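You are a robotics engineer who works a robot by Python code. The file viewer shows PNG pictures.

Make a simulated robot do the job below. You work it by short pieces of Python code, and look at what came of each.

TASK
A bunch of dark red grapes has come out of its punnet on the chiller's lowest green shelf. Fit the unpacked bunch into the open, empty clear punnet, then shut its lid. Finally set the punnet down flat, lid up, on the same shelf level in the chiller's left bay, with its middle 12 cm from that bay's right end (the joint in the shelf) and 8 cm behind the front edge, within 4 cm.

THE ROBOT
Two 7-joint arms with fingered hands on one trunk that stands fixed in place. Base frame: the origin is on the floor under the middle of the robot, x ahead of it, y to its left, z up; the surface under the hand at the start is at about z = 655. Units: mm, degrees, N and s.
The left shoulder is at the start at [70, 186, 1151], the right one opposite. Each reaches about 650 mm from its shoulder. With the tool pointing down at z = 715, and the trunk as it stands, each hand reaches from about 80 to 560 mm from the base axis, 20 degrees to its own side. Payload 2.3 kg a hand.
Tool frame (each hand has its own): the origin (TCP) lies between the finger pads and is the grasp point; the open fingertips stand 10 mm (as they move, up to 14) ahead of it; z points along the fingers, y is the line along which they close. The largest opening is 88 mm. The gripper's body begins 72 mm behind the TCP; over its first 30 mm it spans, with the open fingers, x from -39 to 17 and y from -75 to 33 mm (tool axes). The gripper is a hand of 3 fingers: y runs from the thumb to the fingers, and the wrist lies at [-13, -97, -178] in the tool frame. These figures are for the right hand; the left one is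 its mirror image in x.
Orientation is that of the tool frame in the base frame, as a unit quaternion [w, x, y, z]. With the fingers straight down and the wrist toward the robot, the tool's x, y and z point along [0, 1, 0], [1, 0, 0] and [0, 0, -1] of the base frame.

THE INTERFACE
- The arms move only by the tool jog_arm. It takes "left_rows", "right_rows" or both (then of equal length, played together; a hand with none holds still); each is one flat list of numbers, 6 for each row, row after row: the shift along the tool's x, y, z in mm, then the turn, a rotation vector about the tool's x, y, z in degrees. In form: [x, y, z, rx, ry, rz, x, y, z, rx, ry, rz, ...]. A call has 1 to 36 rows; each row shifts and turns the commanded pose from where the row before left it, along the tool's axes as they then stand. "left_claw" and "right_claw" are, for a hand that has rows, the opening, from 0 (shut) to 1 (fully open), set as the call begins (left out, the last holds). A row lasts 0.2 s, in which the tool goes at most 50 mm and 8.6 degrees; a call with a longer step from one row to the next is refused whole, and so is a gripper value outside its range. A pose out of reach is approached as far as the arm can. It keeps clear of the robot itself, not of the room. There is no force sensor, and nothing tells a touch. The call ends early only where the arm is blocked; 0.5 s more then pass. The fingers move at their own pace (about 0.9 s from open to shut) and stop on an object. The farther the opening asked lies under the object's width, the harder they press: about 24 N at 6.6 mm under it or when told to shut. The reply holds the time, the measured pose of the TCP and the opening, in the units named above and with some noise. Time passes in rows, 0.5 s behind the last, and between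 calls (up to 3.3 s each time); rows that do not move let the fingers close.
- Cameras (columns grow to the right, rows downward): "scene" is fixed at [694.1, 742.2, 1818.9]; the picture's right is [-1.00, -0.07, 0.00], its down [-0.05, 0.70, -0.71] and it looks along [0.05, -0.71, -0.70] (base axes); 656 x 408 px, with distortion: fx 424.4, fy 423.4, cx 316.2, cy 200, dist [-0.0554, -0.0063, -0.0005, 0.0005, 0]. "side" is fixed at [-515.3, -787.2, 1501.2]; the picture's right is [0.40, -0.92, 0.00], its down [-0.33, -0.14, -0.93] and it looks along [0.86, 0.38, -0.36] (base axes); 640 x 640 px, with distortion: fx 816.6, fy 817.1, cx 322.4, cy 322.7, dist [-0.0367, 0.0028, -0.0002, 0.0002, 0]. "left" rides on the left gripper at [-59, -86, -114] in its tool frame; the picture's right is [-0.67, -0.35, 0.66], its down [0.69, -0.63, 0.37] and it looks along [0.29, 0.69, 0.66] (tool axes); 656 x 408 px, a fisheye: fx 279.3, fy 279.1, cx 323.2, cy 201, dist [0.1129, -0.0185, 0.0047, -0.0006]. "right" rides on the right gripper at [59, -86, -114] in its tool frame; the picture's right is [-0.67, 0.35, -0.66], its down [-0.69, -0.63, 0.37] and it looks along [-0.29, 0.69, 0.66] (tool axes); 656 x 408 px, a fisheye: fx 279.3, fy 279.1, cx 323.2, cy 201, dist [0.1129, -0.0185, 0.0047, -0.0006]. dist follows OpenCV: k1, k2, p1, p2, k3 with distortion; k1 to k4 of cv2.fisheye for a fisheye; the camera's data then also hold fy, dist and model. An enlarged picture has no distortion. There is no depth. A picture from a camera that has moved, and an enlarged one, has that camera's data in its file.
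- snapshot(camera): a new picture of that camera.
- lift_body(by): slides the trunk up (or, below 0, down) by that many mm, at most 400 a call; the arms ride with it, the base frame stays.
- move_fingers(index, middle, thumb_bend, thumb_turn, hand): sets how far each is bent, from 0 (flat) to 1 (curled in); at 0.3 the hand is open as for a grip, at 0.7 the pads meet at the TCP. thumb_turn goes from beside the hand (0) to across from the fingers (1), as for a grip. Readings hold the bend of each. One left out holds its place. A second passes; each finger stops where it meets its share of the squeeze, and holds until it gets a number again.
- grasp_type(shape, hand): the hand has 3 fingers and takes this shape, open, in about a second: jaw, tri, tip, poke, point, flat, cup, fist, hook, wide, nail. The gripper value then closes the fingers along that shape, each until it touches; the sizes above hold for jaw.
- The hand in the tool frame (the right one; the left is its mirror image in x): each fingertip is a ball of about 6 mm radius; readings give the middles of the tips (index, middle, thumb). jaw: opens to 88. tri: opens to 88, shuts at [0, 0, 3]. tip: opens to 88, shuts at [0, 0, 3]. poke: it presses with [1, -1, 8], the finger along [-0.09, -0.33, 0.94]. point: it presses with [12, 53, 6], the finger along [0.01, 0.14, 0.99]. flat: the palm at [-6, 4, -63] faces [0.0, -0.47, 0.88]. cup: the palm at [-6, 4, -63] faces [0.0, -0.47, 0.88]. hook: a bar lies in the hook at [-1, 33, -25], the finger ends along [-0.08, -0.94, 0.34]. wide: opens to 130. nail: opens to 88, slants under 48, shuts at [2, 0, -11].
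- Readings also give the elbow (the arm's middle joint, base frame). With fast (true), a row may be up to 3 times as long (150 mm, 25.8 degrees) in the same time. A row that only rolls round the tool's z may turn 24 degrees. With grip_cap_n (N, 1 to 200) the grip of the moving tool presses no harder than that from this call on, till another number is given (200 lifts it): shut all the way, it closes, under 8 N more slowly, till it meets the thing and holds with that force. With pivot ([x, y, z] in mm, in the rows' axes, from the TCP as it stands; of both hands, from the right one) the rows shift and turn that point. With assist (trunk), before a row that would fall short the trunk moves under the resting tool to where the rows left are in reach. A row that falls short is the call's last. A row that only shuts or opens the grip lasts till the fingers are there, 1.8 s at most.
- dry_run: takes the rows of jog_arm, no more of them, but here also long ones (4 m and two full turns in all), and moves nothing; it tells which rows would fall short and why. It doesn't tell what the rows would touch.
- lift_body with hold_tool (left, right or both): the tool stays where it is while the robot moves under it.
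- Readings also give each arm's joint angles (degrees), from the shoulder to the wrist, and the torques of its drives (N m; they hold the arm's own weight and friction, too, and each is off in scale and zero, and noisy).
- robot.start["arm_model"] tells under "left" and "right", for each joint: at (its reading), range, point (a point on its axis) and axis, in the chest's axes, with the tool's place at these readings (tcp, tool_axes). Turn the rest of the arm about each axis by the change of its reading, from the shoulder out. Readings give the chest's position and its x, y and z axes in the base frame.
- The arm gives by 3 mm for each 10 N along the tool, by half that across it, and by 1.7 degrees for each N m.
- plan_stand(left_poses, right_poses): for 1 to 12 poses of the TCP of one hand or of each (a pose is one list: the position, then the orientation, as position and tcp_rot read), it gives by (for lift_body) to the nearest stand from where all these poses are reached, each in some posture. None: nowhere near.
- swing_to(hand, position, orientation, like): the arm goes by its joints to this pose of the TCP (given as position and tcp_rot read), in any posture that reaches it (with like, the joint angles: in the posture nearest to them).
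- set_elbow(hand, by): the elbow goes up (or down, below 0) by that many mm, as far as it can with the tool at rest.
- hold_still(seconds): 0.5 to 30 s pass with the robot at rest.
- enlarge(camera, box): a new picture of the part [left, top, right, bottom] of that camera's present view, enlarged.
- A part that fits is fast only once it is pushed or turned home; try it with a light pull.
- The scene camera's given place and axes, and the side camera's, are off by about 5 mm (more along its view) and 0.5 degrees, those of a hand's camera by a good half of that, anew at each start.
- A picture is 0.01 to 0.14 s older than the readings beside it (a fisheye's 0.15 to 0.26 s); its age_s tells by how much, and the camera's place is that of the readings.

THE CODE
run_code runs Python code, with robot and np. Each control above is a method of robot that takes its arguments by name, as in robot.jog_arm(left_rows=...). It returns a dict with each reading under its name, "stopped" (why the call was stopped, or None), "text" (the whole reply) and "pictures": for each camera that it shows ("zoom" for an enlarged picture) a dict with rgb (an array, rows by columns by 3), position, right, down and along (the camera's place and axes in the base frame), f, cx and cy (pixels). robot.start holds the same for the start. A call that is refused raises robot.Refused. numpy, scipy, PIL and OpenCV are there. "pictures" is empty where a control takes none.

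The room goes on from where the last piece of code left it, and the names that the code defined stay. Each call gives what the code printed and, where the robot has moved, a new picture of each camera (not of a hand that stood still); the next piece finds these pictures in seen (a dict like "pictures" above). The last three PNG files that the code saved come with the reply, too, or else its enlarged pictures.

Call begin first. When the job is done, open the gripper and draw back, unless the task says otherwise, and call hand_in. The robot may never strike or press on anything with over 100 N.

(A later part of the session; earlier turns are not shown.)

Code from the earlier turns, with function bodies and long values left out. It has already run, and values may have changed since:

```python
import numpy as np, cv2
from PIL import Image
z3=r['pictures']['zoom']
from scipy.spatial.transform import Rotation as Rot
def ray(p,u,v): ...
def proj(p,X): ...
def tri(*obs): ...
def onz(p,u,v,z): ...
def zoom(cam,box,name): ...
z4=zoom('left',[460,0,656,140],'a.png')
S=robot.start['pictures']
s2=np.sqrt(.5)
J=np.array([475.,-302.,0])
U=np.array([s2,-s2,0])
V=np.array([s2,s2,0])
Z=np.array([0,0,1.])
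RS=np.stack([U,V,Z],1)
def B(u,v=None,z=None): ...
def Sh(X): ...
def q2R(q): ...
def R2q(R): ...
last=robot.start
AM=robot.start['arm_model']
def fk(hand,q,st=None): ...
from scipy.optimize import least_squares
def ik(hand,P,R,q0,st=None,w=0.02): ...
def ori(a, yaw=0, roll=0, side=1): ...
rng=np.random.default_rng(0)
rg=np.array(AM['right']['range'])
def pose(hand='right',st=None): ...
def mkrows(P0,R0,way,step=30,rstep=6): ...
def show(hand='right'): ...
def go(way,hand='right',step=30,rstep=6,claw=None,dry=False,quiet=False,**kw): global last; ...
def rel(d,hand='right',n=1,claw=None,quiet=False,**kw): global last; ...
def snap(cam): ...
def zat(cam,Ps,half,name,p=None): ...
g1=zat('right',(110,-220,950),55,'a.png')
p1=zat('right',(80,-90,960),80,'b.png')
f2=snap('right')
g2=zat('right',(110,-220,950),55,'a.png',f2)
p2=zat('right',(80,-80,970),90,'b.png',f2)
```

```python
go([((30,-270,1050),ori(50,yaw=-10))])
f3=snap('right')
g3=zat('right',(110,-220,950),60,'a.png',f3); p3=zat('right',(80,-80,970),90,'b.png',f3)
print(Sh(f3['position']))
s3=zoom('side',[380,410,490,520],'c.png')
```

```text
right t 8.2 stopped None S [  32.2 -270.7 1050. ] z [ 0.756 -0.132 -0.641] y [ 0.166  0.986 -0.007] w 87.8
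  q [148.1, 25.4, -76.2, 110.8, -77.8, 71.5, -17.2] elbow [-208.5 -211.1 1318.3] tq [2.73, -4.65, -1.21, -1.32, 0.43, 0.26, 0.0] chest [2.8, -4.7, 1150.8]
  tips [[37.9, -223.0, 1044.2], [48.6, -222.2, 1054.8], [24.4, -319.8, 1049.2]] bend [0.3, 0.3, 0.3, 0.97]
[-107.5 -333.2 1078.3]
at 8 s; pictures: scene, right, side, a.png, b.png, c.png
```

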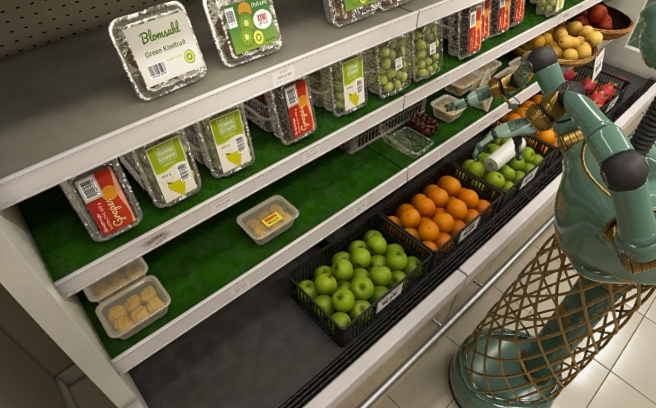

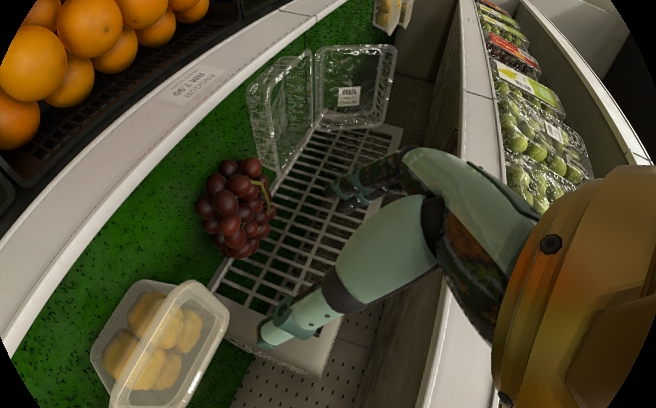

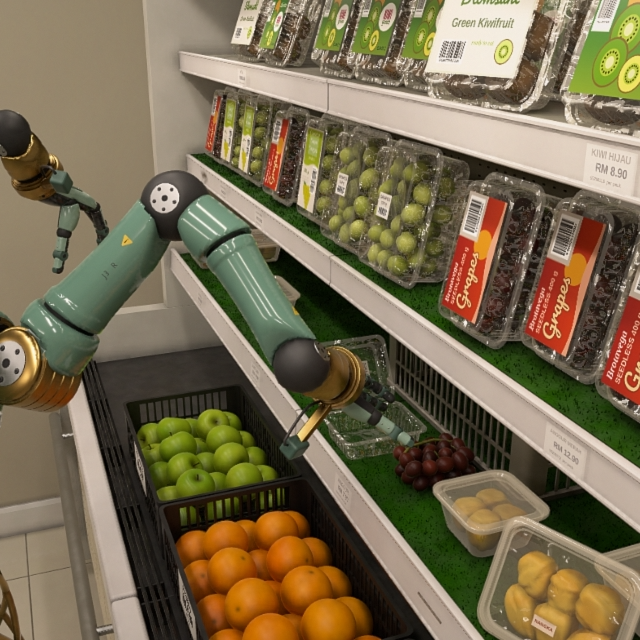

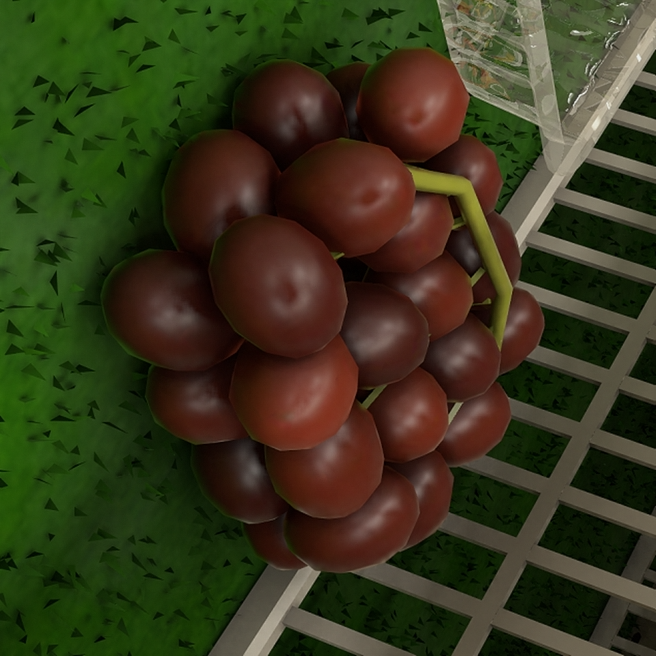

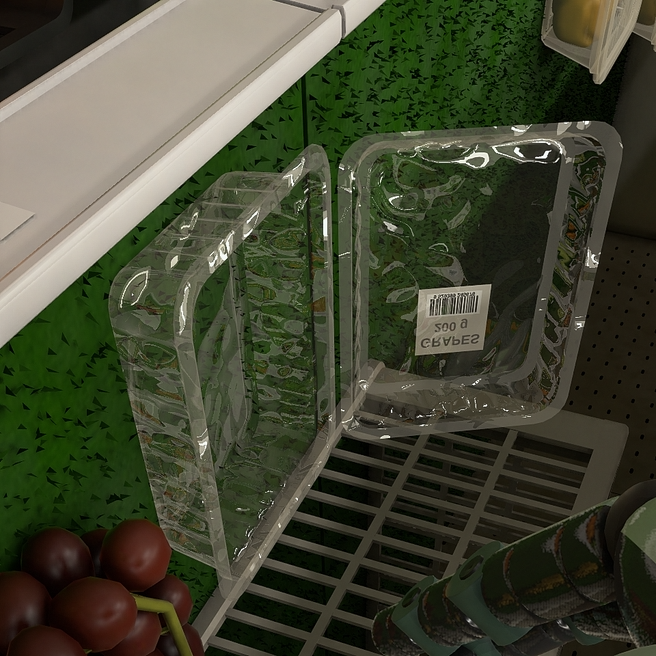

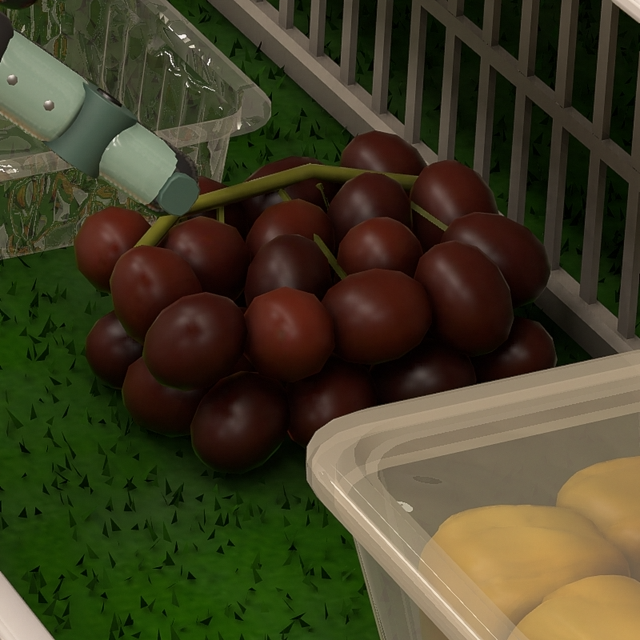

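```python
def T(*o):
    X,e=tri(*o); return Sh(X),e
ber={'A':[(g2,291,127),(g3,413,104),(g1,410,316),(z3,311,446)],
'B':[(g2,271,258),(g3,346,197),(g1,339,380),(z3,318,481)],
'C':[(g2,253,373),(g3,279,286),(g1,266,451),(z3,322,513)],
'D':[(g2,320,427),(g3,294,388),(g1,268,563),(z3,352,523)],
'E':[(g2,392,452),(g3,324,460),(z3,379,524)],
'F':[(g2,447,474),(g3,352,517),(z3,403,524)],
'G':[(g2,495,418),(g3,415,500),(z3,414,505)],
'H':[(g2,378,145),(g3,463,175),(g1,448,393),(z3,341,443)],
'I':[(g2,447,182),(g3,483,252),(z3,368,446),(g1,470,483)],
'K':[(g2,508,222),(g3,508,328),(z3,396,447),(g1,500,582)],
'L':[(g2,203,195),(g3,289,113),(z3,296,473),(g1,326,322)],
'M':[(g2,185,300),(g3,222,192),(z3,299,502)],
'N':[(g2,188,412),(g3,170,309),(z3,318,532),(g1,196,487)],
's1':[(g2,373,176),(g3,464,186),(g1,439,388),(z3,337,452)],
's2':[(g2,480,211),(g3,504,289),(g1,488,522),(z3,381,448)]}
for k,o in ber.items(): print(k,*T(*o))
print('punnet')
print('FL',*T((p2,224,213),(p3,318,145),(z3,197,247),(z4,283,550)))
print('FR',*T((p2,178,468),(p3,178,310),(z3,210,392),(z4,480,490)))
print('BR',*T((p2,376,611),(p3,228,590),(z3,370,401),(z4,446,382),(p1,272,541)))
print('BL',*T((p2,402,400),(p3,333,425),(z3,350,282),(p1,398,375)))
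print('lidF',*T((p3,615,127),(z3,262,89),(z4,173,515)))
print('lidB',*T((p2,596,245),(p3,553,418),(z3,398,150),(p1,627,322)))
print('label',*T((p2,430,283),(p3,416,354),(z3,325,212),(p1,472,277)))
print('joint',*T((p2,170,50),(p3,333,8),(z3,146,180),(p1,357,30)))
```

```text
A [  79.5 -188.7  953.3] [1.7, 1.2, 1.7, 1.3]
B [  77.  -214.   955.6] [1.3, 1.2, 1.6, 1.7]
C [  76.1 -235.3  955.8] [1.2, 0.8, 1.0, 1.0]
D [  96.4 -242.2  957. ] [0.9, 0.9, 1.4, 1.4]
E [ 121.5 -243.1  956.4] [1.3, 1.4, 0.5]
F [ 141.2 -244.6  957.9] [1.7, 1.6, 1.2]
G [ 152.7 -231.9  961.7] [1.1, 0.9, 0.7]
H [ 100.2 -186.9  958.5] [1.8, 1.6, 2.1, 1.7]
I [ 122.4 -188.4  960.2] [2.4, 1.9, 1.5, 2.3]
K [ 146.3 -189.9  962.7] [1.7, 1.5, 1.7, 1.6]
L [  75.2 -202.   937.7] [2.2, 2.0, 1.6, 1.8]
M [  76.7 -221.3  935.9] [2.2, 1.6, 1.3]
N [  85.4 -241.4  935.1] [0.5, 0.6, 1.5, 1.2]
s1 [  89.5 -196.4  966.2] [1.6, 1.5, 0.8, 0.8]
s2 [ 127.5 -192.4  966.6] [1.9, 2.2, 1.4, 1.7]
punnet
FL [ 16.3 -59.4 958.2] [5.1, 1.4, 2.9, 5.9]
FR [  15.8 -154.6  957.9] [6.0, 3.2, 5.6, 2.9]
BR [ 132.6 -153.8  959.8] [2.9, 4.0, 3.0, 4.5, 2.3]
BL [137.5 -53.8 958.8] [2.9, 8.0, 6.1, 2.6]
lidF [  22.8    7.2 1036.3] [2.9, 6.7, 8.4]
lidB [1.3850e+02 2.0000e-01 1.0425e+03] [3.9, 2.2, 2.1, 1.5]
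label [112.3 -18.1 982.5] [3.9, 2.6, 1.9, 1.4]
joint [4.00e-01 1.90e+00 9.39e+02] [4.5, 2.9, 1.6, 2.2]
at 8 s; pictures: none, as the robot has not moved
```

```python
def rrect(L,W,r,n=8):
    pts=[]
    for cx,cy,a0 in [(L/2-r,W/2-r,0),(-L/2+r,W/2-r,90),(-L/2+r,-W/2+r,180),(L/2-r,-W/2+r,270)]:
        for a in np.radians(np.linspace(a0,a0+90,n)): pts.append((cx+r*np.cos(a),cy+r*np.sin(a)))
    pts.append(pts[0]); return np.array(pts)
def rim(uc,vc,yaw,L,W,r,z):
    p=rrect(L,W,r); c,s=np.cos(np.radians(yaw)),np.sin(np.radians(yaw))
    return np.array([B(uc+c*x-s*y,vc+s*x+c*y,z) for x,y in p])
def segd(pt,poly):
    a=poly[:-1];b=poly[1:];d=b-a;t=np.clip(((pt-a)*d).sum(1)/np.maximum((d*d).sum(1),1e-9),0,1)
    return np.linalg.norm(a+t[:,None]*d-pt,axis=1).min()
obs=[(p2,[(213,240),(222,213),(240,218),(195,340),(175,440),(180,478),(280,548),(372,613),(384,595),(395,500),(404,410),(320,305)]),
(p3,[(318,144),(300,152),(240,222),(180,295),(174,325),(195,450),(222,580),(331,190),(334,400)]),
(z3,[(195,255),(205,243),(203,320),(212,393),(290,400),(360,403),(373,390),(362,330),(350,285),(280,261)]),
(p1,[(270,541),(255,520),(225,420),(290,530),(350,455),(400,370),(392,320)]),
(z4,[(264,465),(268,520),(290,545),(400,515),(470,494),(481,478),(465,430),(445,381),(350,417)])]
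def res(x): 
    out=[]
    for p,pts in obs:
        poly=proj(p,rim(*x)); sc=np.linalg.norm(B(75,-105,958)-p['position'])/p['f']
        out+= [segd(np.array(q,float),poly)*sc for q in pts]
    return out
s=least_squares(res,[76,-105,0,126,105,12,958],loss='soft_l1');print(s.x.round(1),np.round(s.fun,1))
PR=s.x
def overlay(p,polys,name=None):
    im=p['rgb'].copy()
    for P,col in polys: cv2.polylines(im,[np.round(proj(p,P)*16).astype(np.int32)],False,col,1,cv2.LINE_AA,4)
    if name: Image.fromarray(im).save(name)
    return im
ims=[overlay(p,[(rim(*PR),(255,0,0))]) for p in (p2,p3,z3,z4)]
Image.fromarray(np.vstack([np.hstack(ims[:2]),np.hstack(ims[2:])])).save('a.png')
```

```text
[  78.  -103.7    0.   128.8  102.   -11.5  957.8] [6.9 2.8 1.  6.9 6.2 3.8 2.1 0.4 1.5 2.  1.4 1.5 1.1 1.5 0.6 2.1 1.8 2.1
 0.5 0.1 0.3 2.2 1.8 0.1 0.  3.2 0.5 1.2 3.4 0.9 2.9 3.2 0.7 2.5 1.1 0.3
 1.  0.8 1.  0.3 2.1 5.  4.1 0.3 0.9 3.7 8.7]
at 8 s; pictures: a.png
```

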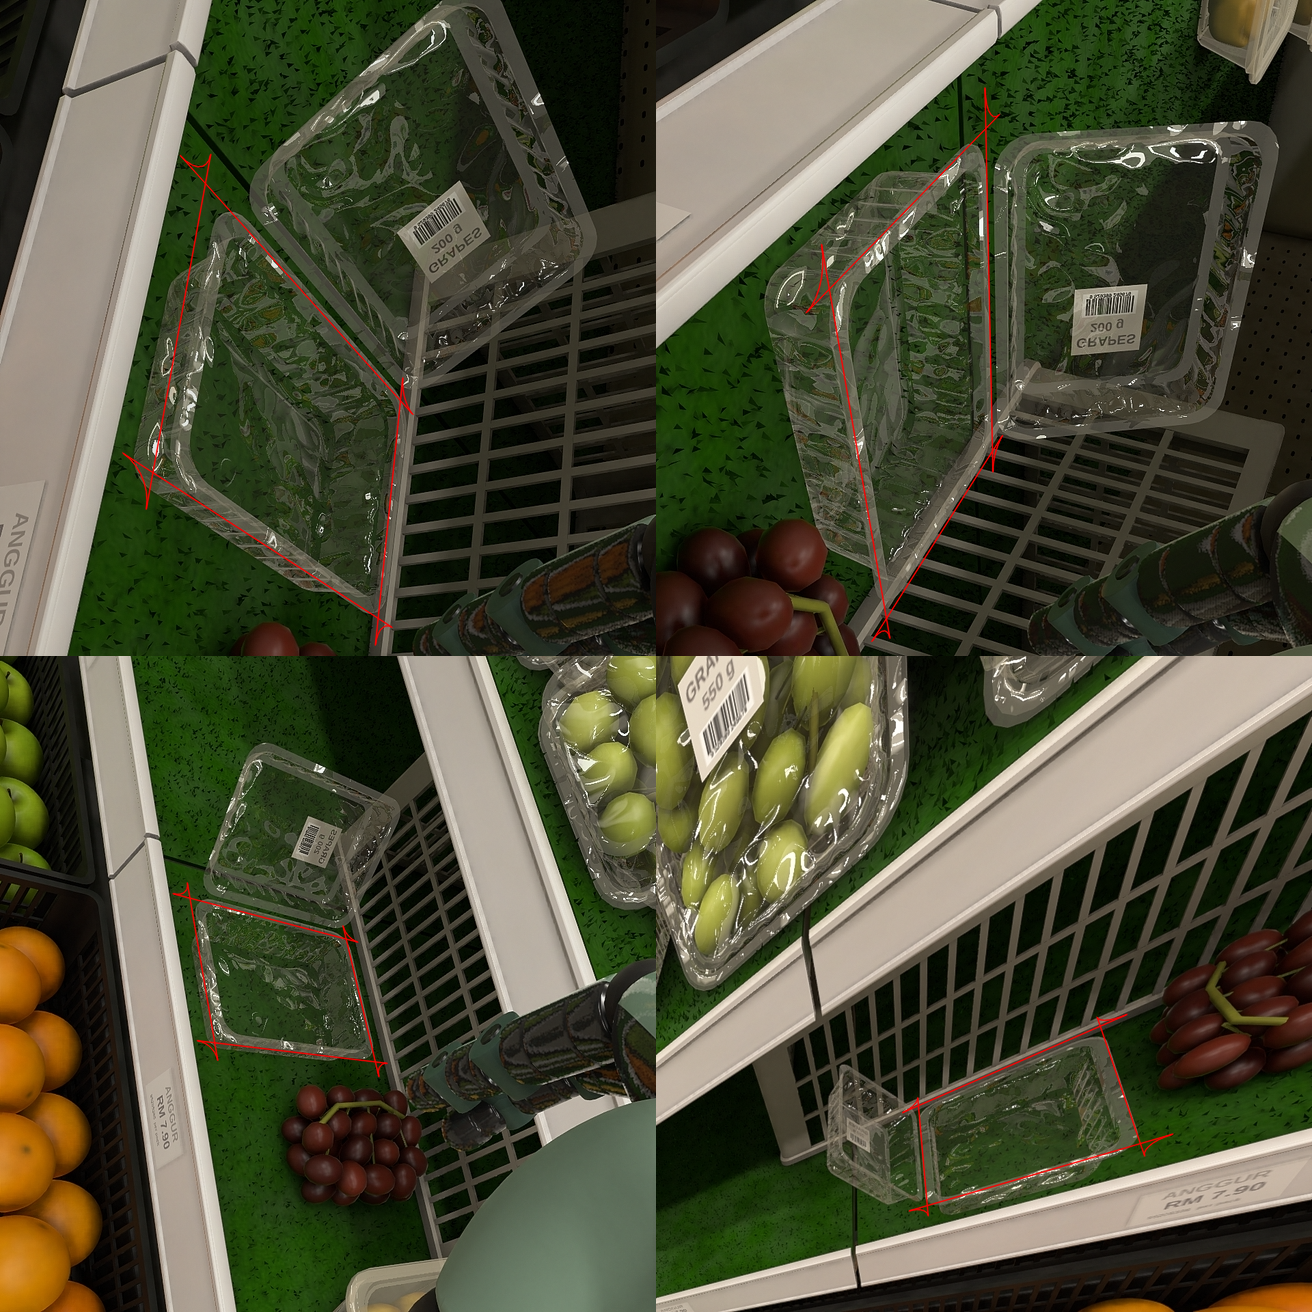

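```python
def rest(t=0.7):
    global last
    last=robot.hold_still(seconds=t)
rest(); show()
views=[]
def grab(tag):
    f=snap('right'); g=zat('right',(110,-215,950),60,f'g{tag}.png',f); p=zat('right',(80,-90,965),85,f'p{tag}.png',f)
    views.append(dict(f=f,g=g,p=p,st=last)); print(Sh(f['position']))
grab(0)
d=np.abs(views[0]['f']['rgb'].astype(int)-f3['rgb']).mean(); print(d)
go([((0,-230,1060),ori(20,yaw=-45))],quiet=True); rest(1); grab(1)
go([((10,-150,1070),ori(20,yaw=-50))],quiet=True); rest(1); grab(2)
go([((-30,-170,1110),ori(0,yaw=-45,roll=-15))],quiet=True); rest(1); grab(3)
show()
Image.fromarray(np.vstack([np.hstack([v['p']['rgb'] for v in views[:2]]),np.hstack([v['p']['rgb'] for v in views[2:]])])).save('a.png')
Image.fromarray(np.vstack([np.hstack([v['g']['rgb'] for v in views[:2]]),np.hstack([v['g']['rgb'] for v in views[2:]])])).save('b.png')
```

```text
right t 8.9 stopped None S [  32.2 -270.8 1049.9] z [ 0.754 -0.133 -0.643] y [ 0.168  0.986 -0.007] w 87.8
  q [148.1, 25.5, -76.2, 110.8, -77.8, 71.4, -17.1] elbow [-208.5 -211.1 1318.3] tq [2.78, -4.55, -1.13, -1.24, 0.39, 0.32, -0.02] chest [2.8, -4.6, 1150.8]
  tips [[38.0, -223.1, 1044.1], [48.7, -222.4, 1054.6], [24.3, -319.9, 1049.2]] bend [0.3, 0.3, 0.3, 0.97]
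[-107.6 -333.1 1078.3]
3.0600191296030608
[-128.2 -223.2 1147.6]
[-116.6 -132.6 1157.9]
[-150.5 -208.6 1199.1]
right t 17.1 stopped None S [ -29.  -171.1 1110.3] z [ 0.179  0.181 -0.967] y [0.684 0.684 0.254] w 87.8
  q [157.8, 4.7, -71.6, 114.6, -97.0, 65.7, 64.7] elbow [-275.9 -167.9 1357. ] tq [2.99, -2.7, -1.03, -1.95, 0.42, 0.21, -0.05] chest [4.1, -3.8, 1152.3]
  tips [[0.1, -134.0, 1120.9], [12.5, -142.5, 1120.3], [-63.2, -204.5, 1096.7]] bend [0.3, 0.3, 0.3, 0.97]
at 17 s; pictures: scene, right, side, p3.png, a.png, b.png
```

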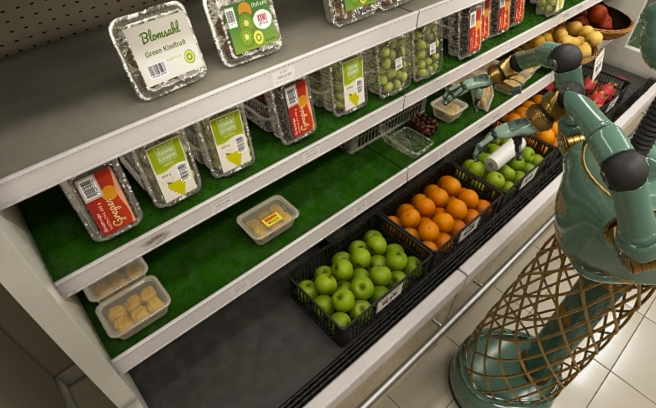

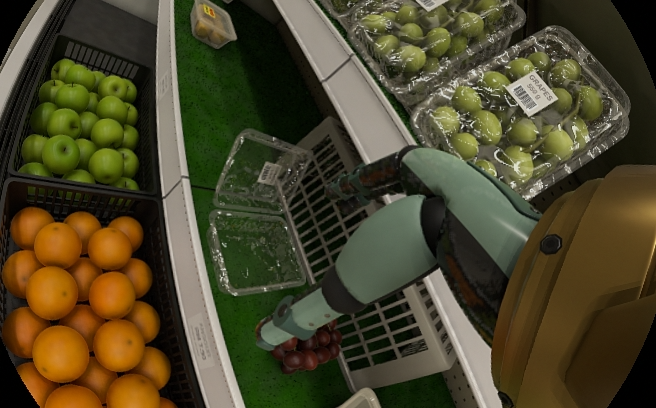

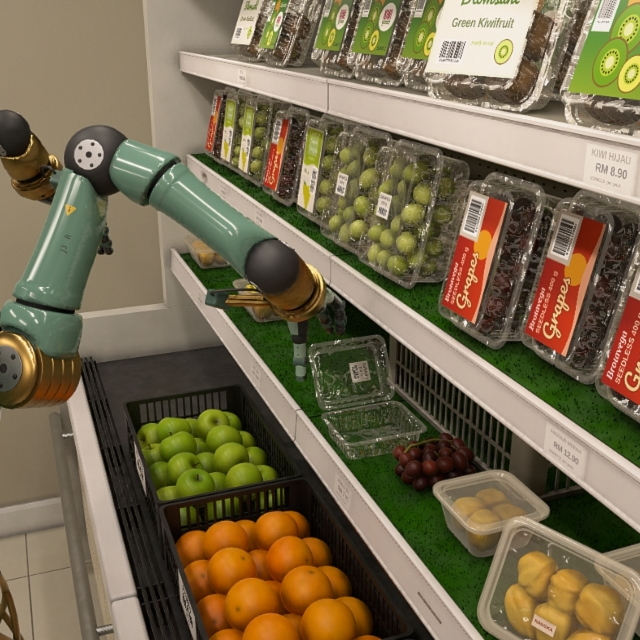

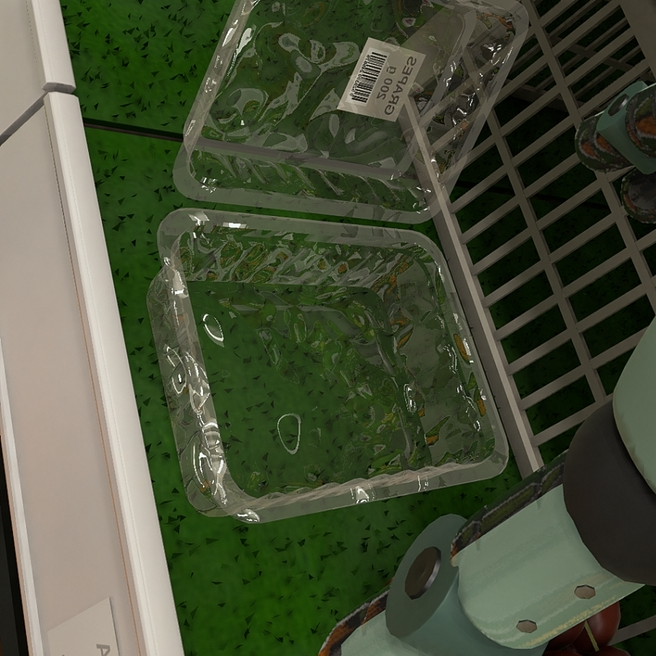

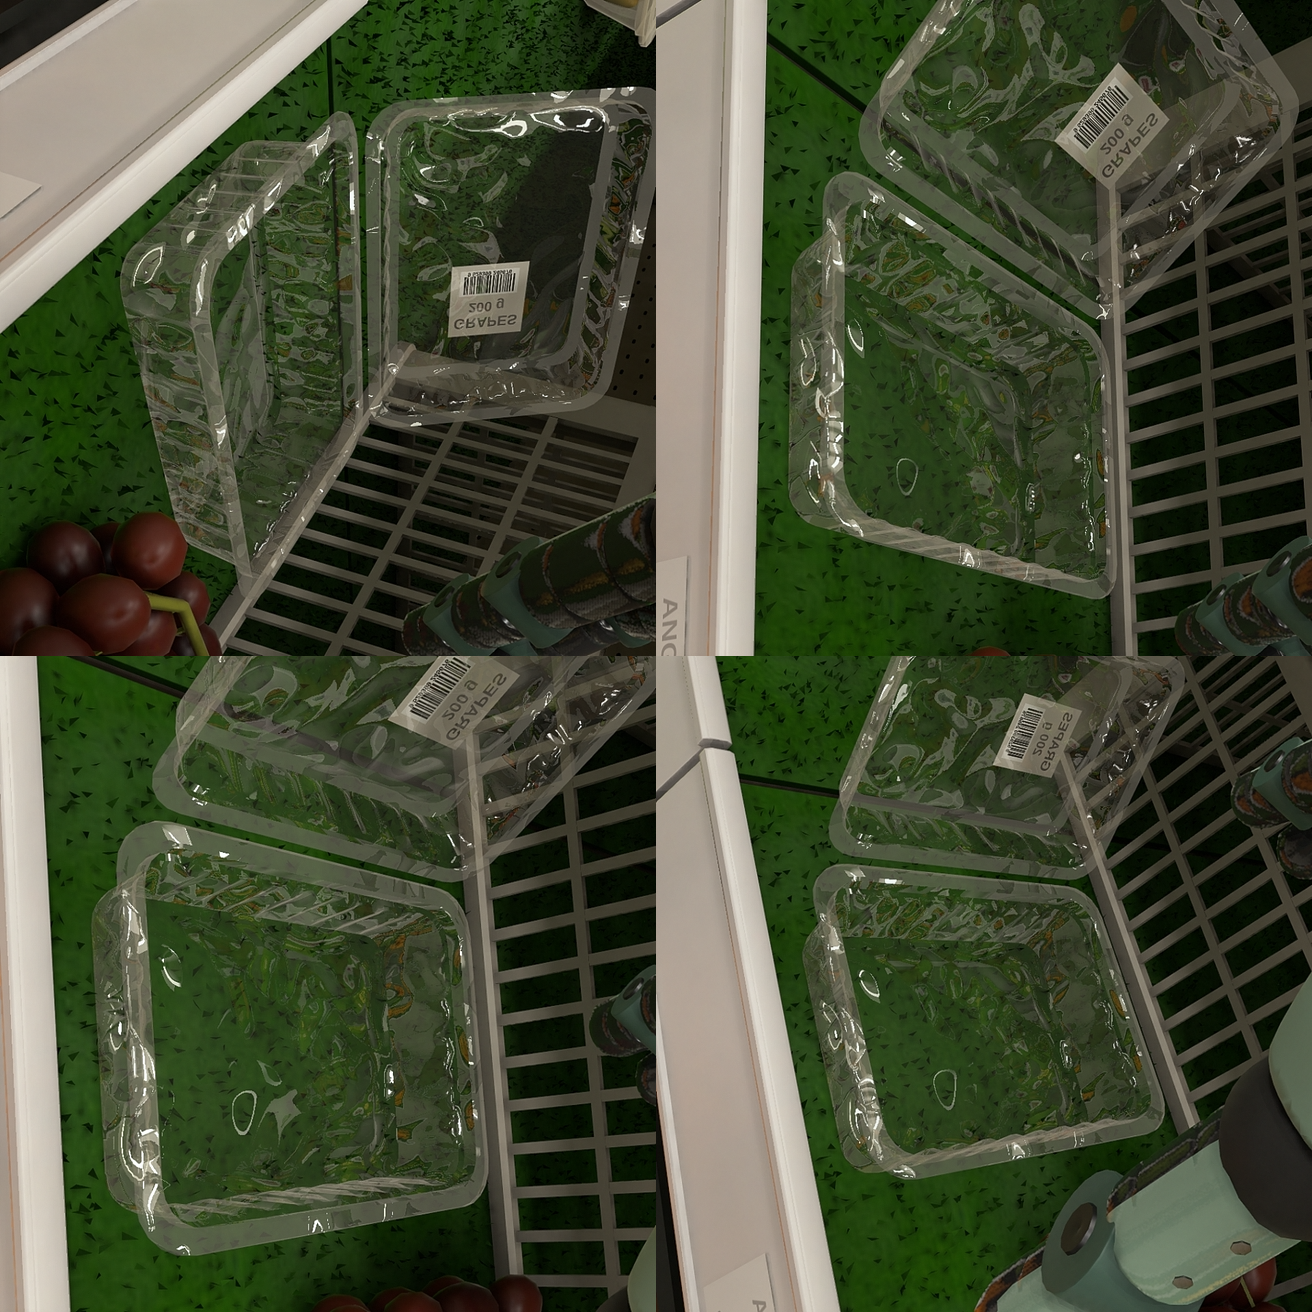

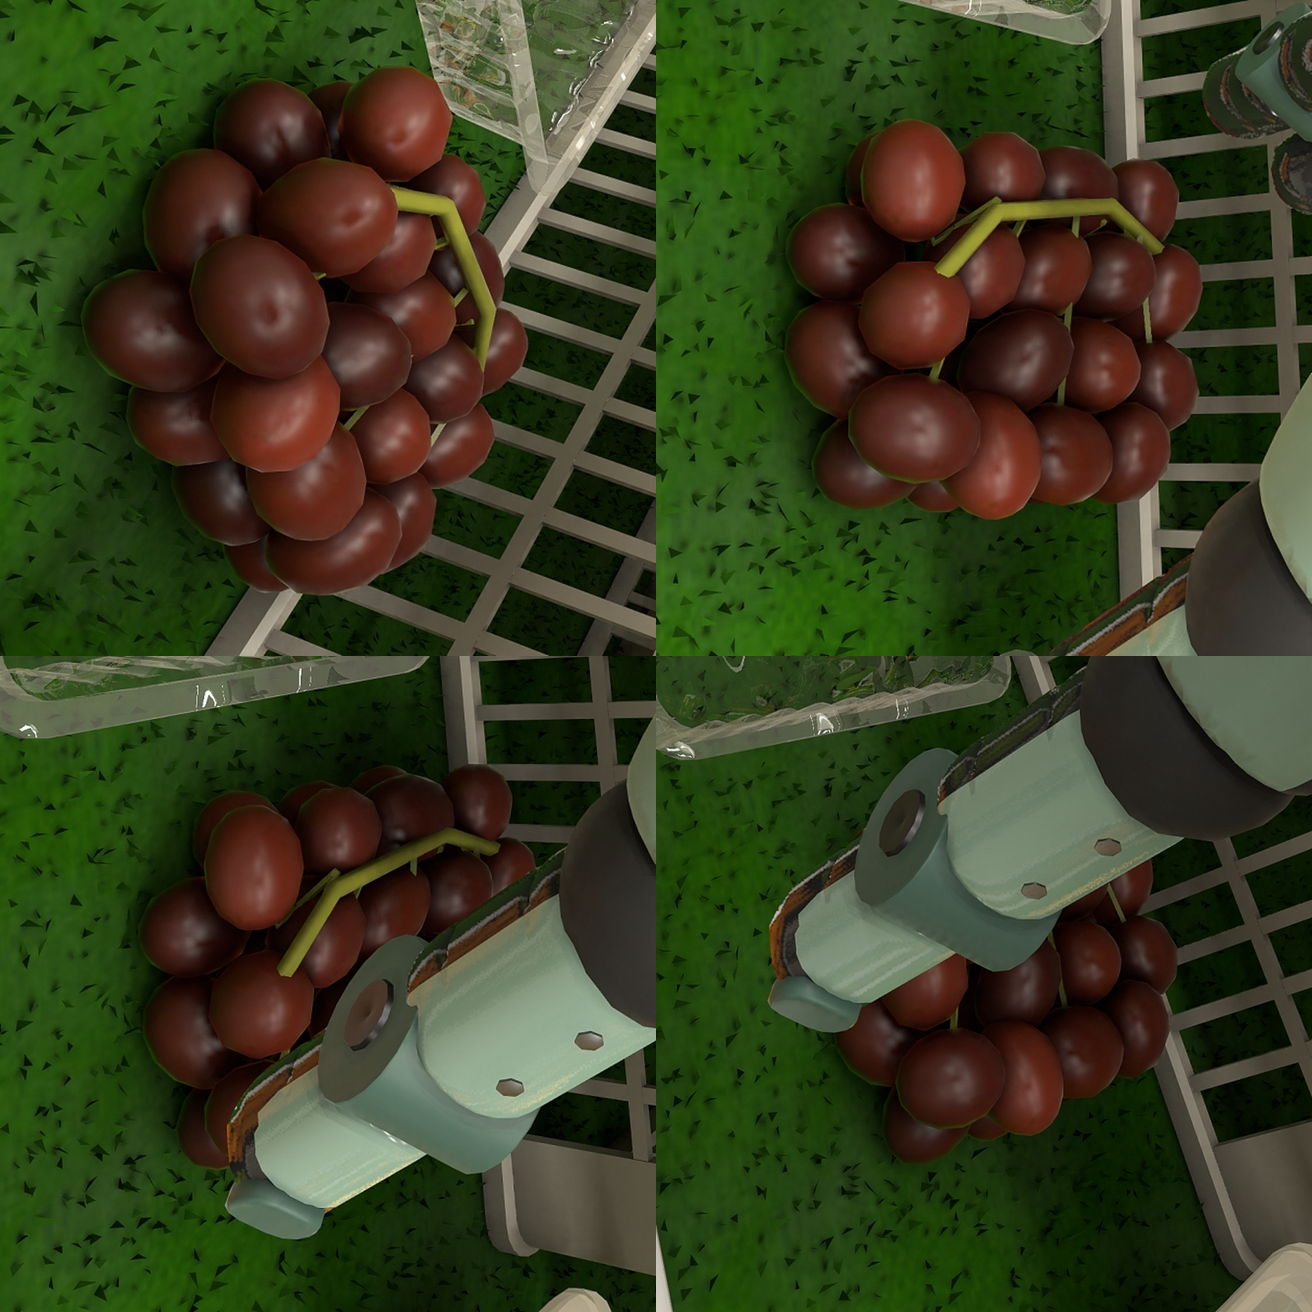

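```python
sift=cv2.SIFT_create(3000,contrastThreshold=0.015)
def camR(p): return np.stack([p['right'],p['down'],p['along']],1).astype(float)
def feats(p):
    g=cv2.cvtColor(p['rgb'],cv2.COLOR_RGB2GRAY); g=cv2.createCLAHE(2.0,(6,6)).apply(g)
    k,d=sift.detectAndCompute(g,None); uv=np.array([x.pt for x in k])
    D=np.array([camR(p).T@ray(p,u,v)[1] for u,v in uv]); return uv,D,d
sets=[[S['right'],z3],[g1,p1],[g2,p2,f2]]+[[v['f'],v['g'],v['p']] for v in views]
F=[[feats(p) for p in s] for s in sets]
M=[]
bf=cv2.BFMatcher()
for i in range(len(sets)):
  for j in range(i+1,len(sets)):
    n=0
    for a,pa in enumerate(sets[i]):
      for b,pb in enumerate(sets[j]):
        for m,m2 in bf.knnMatch(F[i][a][2],F[j][b][2],k=2):
            if m.distance<0.72*m2.distance:
                da=F[i][a][1][m.queryIdx]; db=F[j][b][1][m.trainIdx]
                oa,ob=pa['position'],pb['position']; wa,wb=camR(pa)@da,camR(pb)@db
                t=np.linalg.lstsq(np.stack([wa,-wb],1),ob-oa,rcond=None)[0]
                e=np.linalg.norm(oa+t[0]*wa-ob-t[1]*wb)
                if t.min()>170 and t.max()<900 and e<0.02*t.mean():
                    M.append((i,j,da,db,1/np.hypot(1/pa['f'],1/pb['f']),Sh(oa+t[0]*wa))); n+=1
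    print(i,j,n,end=' | ')
I=np.array([m[0] for m in M]);Jx=np.array([m[1] for m in M]);DA=np.array([m[2] for m in M]);DB=np.array([m[3] for m in M]);Wt=np.minimum(np.array([m[4] for m in M]),600)
O=np.array([s[0]['position'] for s in sets],float);RR=np.array([camR(s[0]) for s in sets])
def resid(x):
    dR=Rot.from_rotvec(np.radians(x[3:6])).as_matrix(); pv=x[6:].reshape(-1,6)
    o=O+RR@x[:3]+pv[:,:3]; R=Rot.from_rotvec(np.radians(pv[:,3:])).as_matrix()@RR@dR
    wa=np.einsum('nij,nj->ni',R[I],DA); wb=np.einsum('nij,nj->ni',R[Jx],DB); b=o[Jx]-o[I]; b/=np.linalg.norm(b,axis=1)[:,None]
    na=np.cross(b,wa); nb=np.cross(b,wb)
    e=(na*wb).sum(1)/np.sqrt(((na**2).sum(1)+(nb**2).sum(1))/2)*Wt
    e=np.sign(e)*np.sqrt(np.log1p(e**2))
    return np.r_[e,x[:3]/3,x[3:6]/0.3,(pv[:,:3]/0.3).ravel(),(pv[:,3:]/0.08).ravel()]
x0=np.zeros(6+6*len(sets)); s=least_squares(resid,x0)
print(len(M),np.median(np.abs(resid(x0)[:len(M)])),np.median(np.abs(s.fun[:len(M)])));print(s.x[:6].round(2));print(s.x[6:].reshape(-1,6).round(2))
print(np.sqrt(np.diag(np.linalg.inv(s.jac.T@s.jac)))[:6].round(2))
CAL=s.x[:6].copy()
```

```text
0 1 75 | 0 2 133 | 0 3 35 | 0 4 101 | 0 5 37 | 0 6 127 | 1 2 64 | 1 3 76 | 1 4 40 | 1 5 18 | 1 6 25 | 2 3 130 | 2 4 748 | 2 5 81 | 2 6 213 | 3 4 61 | 3 5 28 | 3 6 43 | 4 5 220 | 4 6 608 | 5 6 254 | 3117 0.9620961580981254 0.2827603889946834
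[-1.13  2.68 -1.87  0.13  0.2   0.04]
[[ 0.06  0.03 -0.23  0.05  0.09 -0.11]
 [-0.05  0.    0.12 -0.06 -0.02  0.01]
 [-0.98 -0.76  0.85 -0.11  0.38  0.78]
 [-0.01  0.14  0.04  0.04 -0.18 -0.2 ]
 [ 0.38  0.87 -0.46  0.04 -0.1  -0.18]
 [ 0.17 -0.03 -0.22  0.03 -0.17 -0.13]
 [ 0.42 -0.25 -0.09  0.05 -0.08 -0.14]]
[0.72 0.42 0.67 0.08 0.08 0.1 ]
at 17 s; pictures: none, as the robot has not moved
```

```python
def fix(p):
    if p.get('fixed'): return p
    q=dict(p); R=camR(p); q['position']=np.array(p['position'])+R@CAL[:3]
    R=R@Rot.from_rotvec(np.radians(CAL[3:])).as_matrix(); q['right'],q['down'],q['along']=R.T; q['fixed']=True; return q
def snap(cam):
    p=robot.snapshot(camera=cam)['pictures'][cam]; return fix(p) if cam=='right' else p
def zoom(cam,box,name):
    z=robot.enlarge(camera=cam,box=box)['pictures']['zoom'];Image.fromarray(z['rgb']).save(name);return fix(z) if cam=='right' else z
P_=[fix(v['p']) for v in views]; G_=[fix(v['g']) for v in views]; z3f,g1f,p1f=fix(z3),fix(g1),fix(p1)
obs=[(P_[0],[(343,112),(326,120),(260,195),(197,265),(189,300),(215,440),(243,588),(357,160),(361,380)]),
(P_[1],[(168,200),(187,172),(167,330),(166,470),(190,528),(310,568),(440,598),(456,575),(452,450),(445,340),(320,255)]),
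(P_[2],[(117,210),(150,166),(128,380),(138,550),(175,598),(330,576),(470,550),(487,520),(478,380),(465,260),(440,232),(300,198)]),
(P_[3],[(157,240),(180,209),(185,370),(213,490),(250,522),(380,500),(495,478),(508,455),(470,340),(435,250),(410,230),(300,218)]),
(p1f,[(270,541),(255,520),(225,420),(290,530),(350,455),(400,370),(392,320)])]
s=least_squares(res,[76,-105,0,126,105,12,958],loss='soft_l1',bounds=([0,-200,-20,100,80,6,940],[200,0,20,150,130,20,980]));print(s.x.round(1),np.round(s.fun,1))
PR=s.x
ims=[overlay(p,[(rim(*PR),(255,0,0))]) for p in P_]
Image.fromarray(np.vstack([np.hstack(ims[:2]),np.hstack(ims[2:])])).save('a.png')
ber={'A':[(G_[0],396,123),(G_[1],256,180),(G_[2],254,211),(g1f,410,316),(z3f,311,446)],
'B':[(G_[0],328,216),(G_[1],258,314),(G_[2],261,348),(g1f,339,380),(z3f,318,481)],
'C':[(G_[0],260,306),(G_[1],258,428),(G_[3],293,421),(g1f,266,451),(z3f,322,513)],
'D':[(G_[0],275,410),(G_[1],334,455),(G_[3],368,421),(g1f,268,563),(z3f,352,523)],
'E':[(G_[0],306,480),(G_[1],405,455),(G_[3],425,395),(z3f,379,524)],
'F':[(G_[0],334,540),(G_[1],470,452),(G_[3],475,372),(z3f,403,524)],
'G':[(G_[1],503,385),(G_[3],487,300),(z3f,414,505)],
'H':[(G_[0],445,195),(G_[1],345,173),(G_[2],337,171),(g1f,448,393)],
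'I':[(G_[0],463,272),(G_[1],420,185),(G_[2],410,157),(g1f,470,483)],
'K':[(G_[0],490,349),(G_[1],487,199),(G_[2],478,146),(g1f,500,582)],
'L':[(G_[0],270,133),(G_[1],187,250),(G_[2],194,271),(g1f,326,322)],
'M':[(G_[0],203,212),(G_[1],183,358),(G_[2],197,376),(z3f,299,502)],
'N':[(G_[0],150,329),(G_[1],210,462),(z3f,318,532),(g1f,196,487)],
's1':[(G_[0],446,207),(G_[1],343,211),(G_[2],338,233),(g1f,439,388)],
's2':[(G_[0],486,311),(G_[1],456,207),(G_[2],448,180),(g1f,488,522)]}
BER={}
for k,o in ber.items(): BER[k]=T(*o)[0]; print(k,*T(*o))
print('label',*T((P_[0],448,336),(P_[1],447,190),(P_[2],456,101),(P_[3],398,121)))
```

```text
[ 8.030e+01 -1.036e+02  4.000e-01  1.290e+02  1.050e+02  1.500e+01
  9.562e+02] [0.5 1.3 0.  1.4 1.6 0.  0.4 0.5 0.  1.  0.3 0.8 0.6 0.5 0.4 0.  0.5 0.5
 1.2 1.1 0.1 0.4 0.3 0.2 0.2 0.1 0.7 0.2 0.4 0.5 0.1 0.4 0.3 0.3 0.4 0.4
 0.6 0.5 0.3 0.1 0.6 0.8 0.1 0.5 0.3 0.5 1.  0.1 1.  0.6 0.7]
A [  80.8 -189.9  952.3] [0.8, 0.5, 0.2, 0.5, 1.2]
B [  77.3 -216.   955.4] [1.2, 0.6, 0.5, 0.2, 1.8]
C [  76.9 -237.   955. ] [0.6, 0.9, 0.6, 0.5, 1.2]
D [  97.2 -244.2  956.7] [0.9, 0.3, 0.4, 0.5, 1.2]
E [ 119.6 -245.6  957.2] [1.2, 0.7, 0.4, 1.4]
F [ 140.2 -246.7  958.7] [1.4, 1.1, 0.9, 1.5]
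G [ 154.3 -232.9  960. ] [0.3, 1.0, 1.1]
H [ 102.6 -187.   955.8] [0.7, 1.1, 0.5, 0.9]
I [ 125.5 -188.3  957.3] [1.1, 1.6, 0.5, 1.2]
K [ 148.8 -190.1  960.4] [0.6, 0.7, 0.1, 0.5]
L [  77.5 -202.7  935.4] [1.4, 1.2, 1.0, 1.1]
M [  76.2 -223.4  936. ] [1.4, 1.0, 0.7, 1.6]
N [  85.2 -243.7  935.6] [1.0, 1.1, 1.6, 0.1]
s1 [  92.  -196.8  964.3] [0.8, 0.6, 0.2, 0.1]
s2 [ 128.6 -193.7  965.5] [1.3, 0.9, 0.4, 0.0]
label [112.8 -17.7 981. ] [1.1, 1.0, 1.2, 1.9]
at 17 s; pictures: a.png
```

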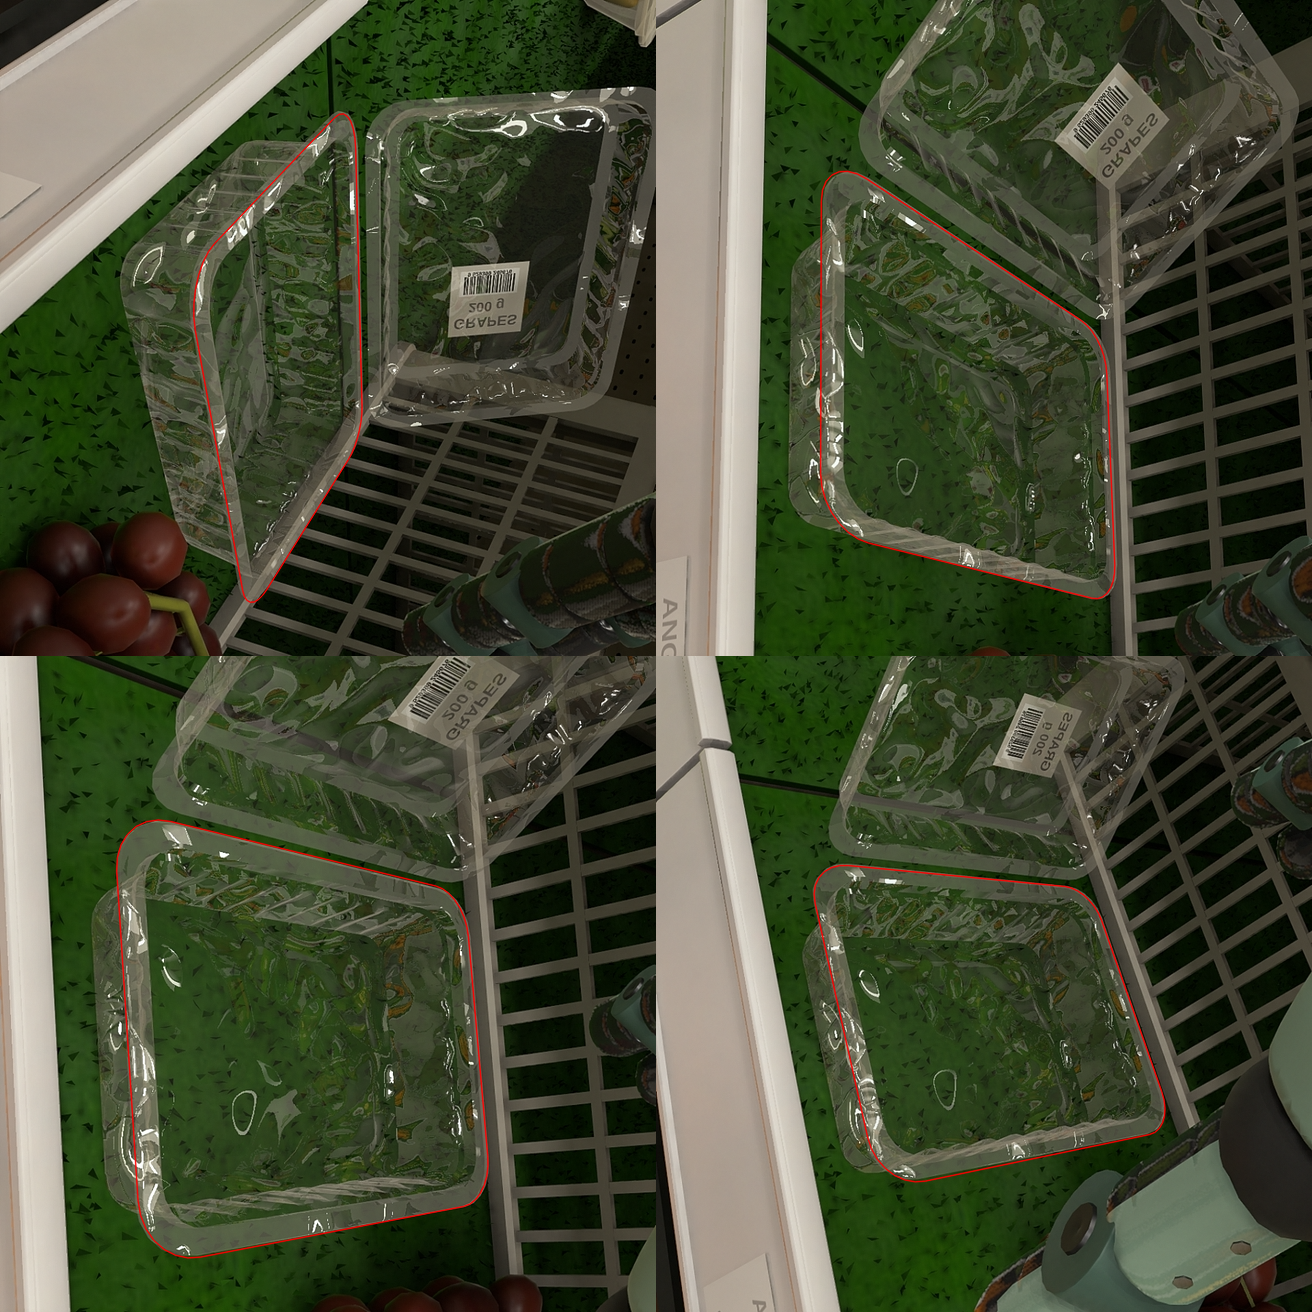

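```python
pts=[]
for m in M:
    i,j=m[0],m[1]
    if 2 in (i,j): continue
    a,b=fix(sets[i][0]),fix(sets[j][0]); wa,wb=camR(a)@m[2],camR(b)@m[3]
    t=np.linalg.lstsq(np.stack([wa,-wb],1),b['position']-a['position'],rcond=None)[0]
    if np.linalg.norm(a['position']+t[0]*wa-b['position']-t[1]*wb)<1 and wa@wb<0.985: pts.append(Sh(a['position']+t[0]*wa))
pts=np.array(pts); fl=pts[(abs(pts[:,2]-921)<8)&(pts[:,0]>20)&(pts[:,0]<160)]
print(len(fl),np.median(fl[:,2]),np.linalg.lstsq(np.c_[fl[:,:2],np.ones(len(fl))],fl[:,2],rcond=None)[0])
f3_=fix(views[3]['f']); f0_=fix(views[0]['f']); fs=fix(S['right'])
print('upper joint',T((f3_,354,54),(f0_,495,100),(fs,340.5,22)),T((f3_,323,82),(f0_,465,91),(fs,321.5,40)))
def clear(Ps,R):
    # clearance of the hand to the upper shelf (u>50, z>1130) and to the front lip
    P=B(Ps); w=np.array([-13,-97,-178.]); ax=np.array([0,.6,.8]); out={}
    C=[]
    for s_,r in [(20,36),(45,38),(70,40),(85,38)]:
        for a in np.linspace(0,2*np.pi,24): C.append(w+s_*ax+r*(np.cos(a)*np.array([1,0,0])+np.sin(a)*np.array([0,.8,-.6])))
    C+= [[x,y,z] for x in(-39,17) for y in(-75,33) for z in(-72,-102)]
    C=Sh(P+np.array(C)@R.T); d=np.hypot(np.maximum(50-C[:,0],0),np.maximum(1130-C[:,2],0)); out['hand_up']=d.min().round()
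    W=Sh(P+R@w); out['wrist_up']=(np.hypot(max(50-W[0],0),max(1130-W[2],0))-35).round(); out['cam']=Sh(P+R@np.array([59,-86,-114])).tolist()
    return out
RG=ori(50,yaw=-3.5)
for p in [(110.5,-216.5,985),(110.5,-216.5,957),(76,-104,1005),(76,-104,965)]: print(p,clear(p,RG))
go([((20,-216.5,1030),RG),((70,-216.5,1000),RG)],quiet=True); rest(0.5)
go([((110.5,-216.5,985),RG)],step=12,quiet=True); rest(0.8); show()
a1=zat('right',(110,-216,965),80,'a.png'); a2=zoom('scene',[385,85,475,155],'b.png')
```

```text
268 925.3 [2.89948072e-03 9.23717626e-03 9.26732536e+02]
upper joint (array([  56.7,    5.5, 1176.4]), [0.2, 0.6, 0.5]) (array([  53.7,    1.6, 1135.3]), [1.1, 1.0, 0.7])
(110.5, -216.5, 985) {'hand_up': np.float64(24.0), 'wrist_up': np.float64(41.0), 'cam': [-19.8, -294.7, 1013.1]}
(110.5, -216.5, 957) {'hand_up': np.float64(46.0), 'wrist_up': np.float64(53.0), 'cam': [-19.8, -294.7, 985.1]}
(76, -104, 1005) {'hand_up': np.float64(32.0), 'wrist_up': np.float64(73.0), 'cam': [-54.3, -182.2, 1033.1]}
(76, -104, 965) {'hand_up': np.float64(59.0), 'wrist_up': np.float64(80.0), 'cam': [-54.3, -182.2, 993.1]}
right t 22.9 stopped None S [ 110.5 -216.9  983.6] z [ 0.77  -0.045 -0.637] y [0.061 0.998 0.002] w 87.8
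  q [129.6, 37.7, -53.0, 84.7, -72.4, 62.3, -13.6] elbow [-163.1 -214.1 1249.9] tq [4.5, -4.09, -0.84, -1.65, 0.37, 0.3, -0.02] chest [4.5, -3.9, 1151.4]
  tips [[111.0, -168.9, 978.2], [121.5, -167.0, 988.9], [107.8, -266.6, 982.4]] bend [0.3, 0.3, 0.3, 0.97]
at 23 s; pictures: scene, right, side, a.png, b.png
```

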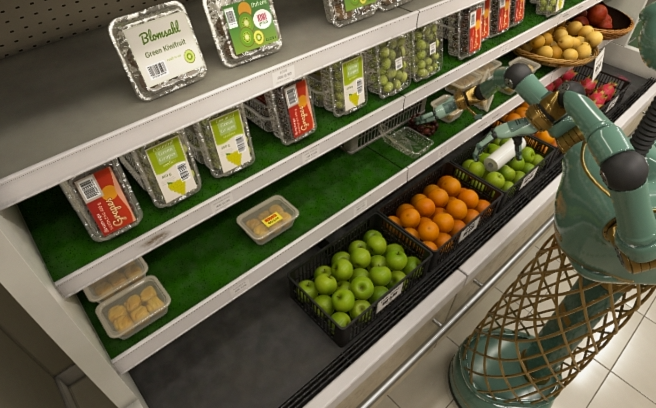

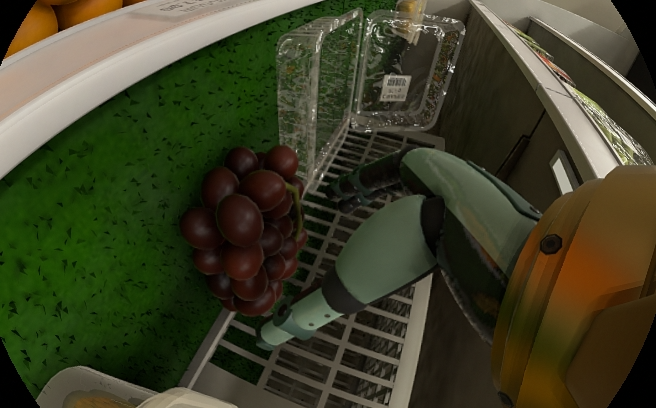

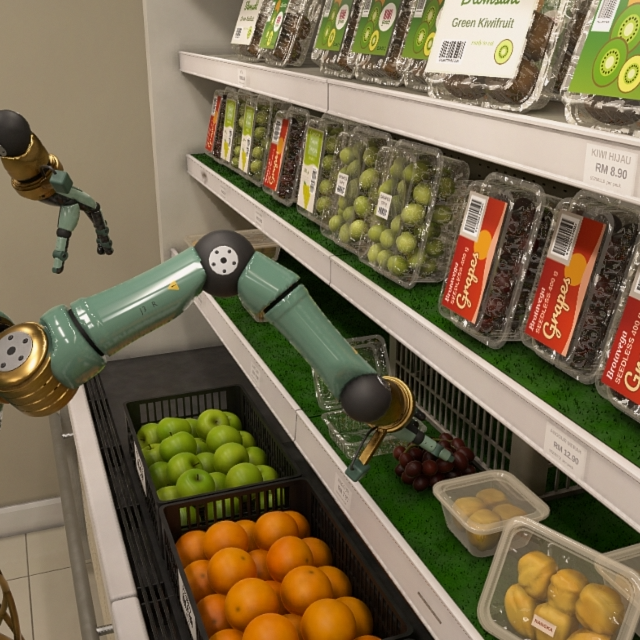

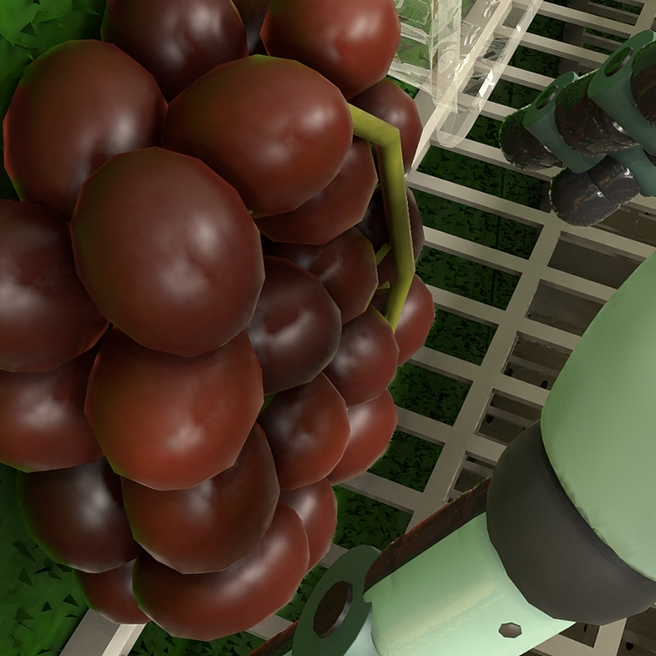

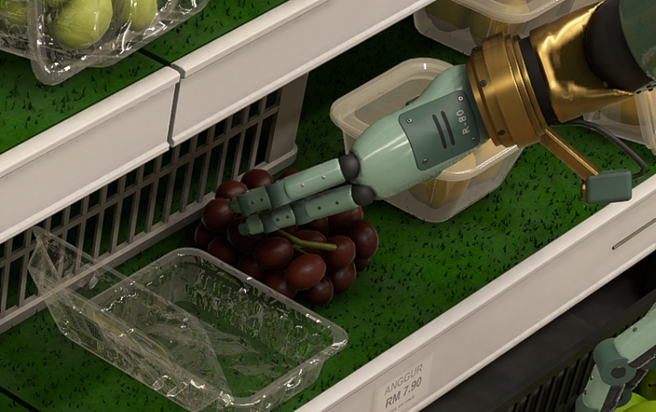

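```python
go([((110.5,-216.5,957.5),RG)],step=6,quiet=True); rest(0.6); show()
a1=zat('right',(100,-216,955),120,'a.png'); a2=zoom('scene',[385,95,465,165],'b.png'); a3=zoom('side',[380,410,490,520],'c.png')
```

```text
right t 25.1 stopped None S [ 110.1 -217.4  958.1] z [ 0.766 -0.05  -0.641] y [ 0.061  0.998 -0.005] w 87.8
  q [125.1, 40.2, -48.8, 83.0, -70.4, 61.4, -16.6] elbow [-155.4 -218.8 1235. ] tq [4.29, -3.59, -0.82, -1.54, 0.4, 0.33, -0.04] chest [4.5, -4.0, 1151.4]
  tips [[110.7, -169.4, 952.4], [121.2, -167.5, 963.0], [107.4, -267.1, 957.3]] bend [0.3, 0.3, 0.3, 0.97]
at 25 s; pictures: scene, right, side, a.png, b.png, c.png
```

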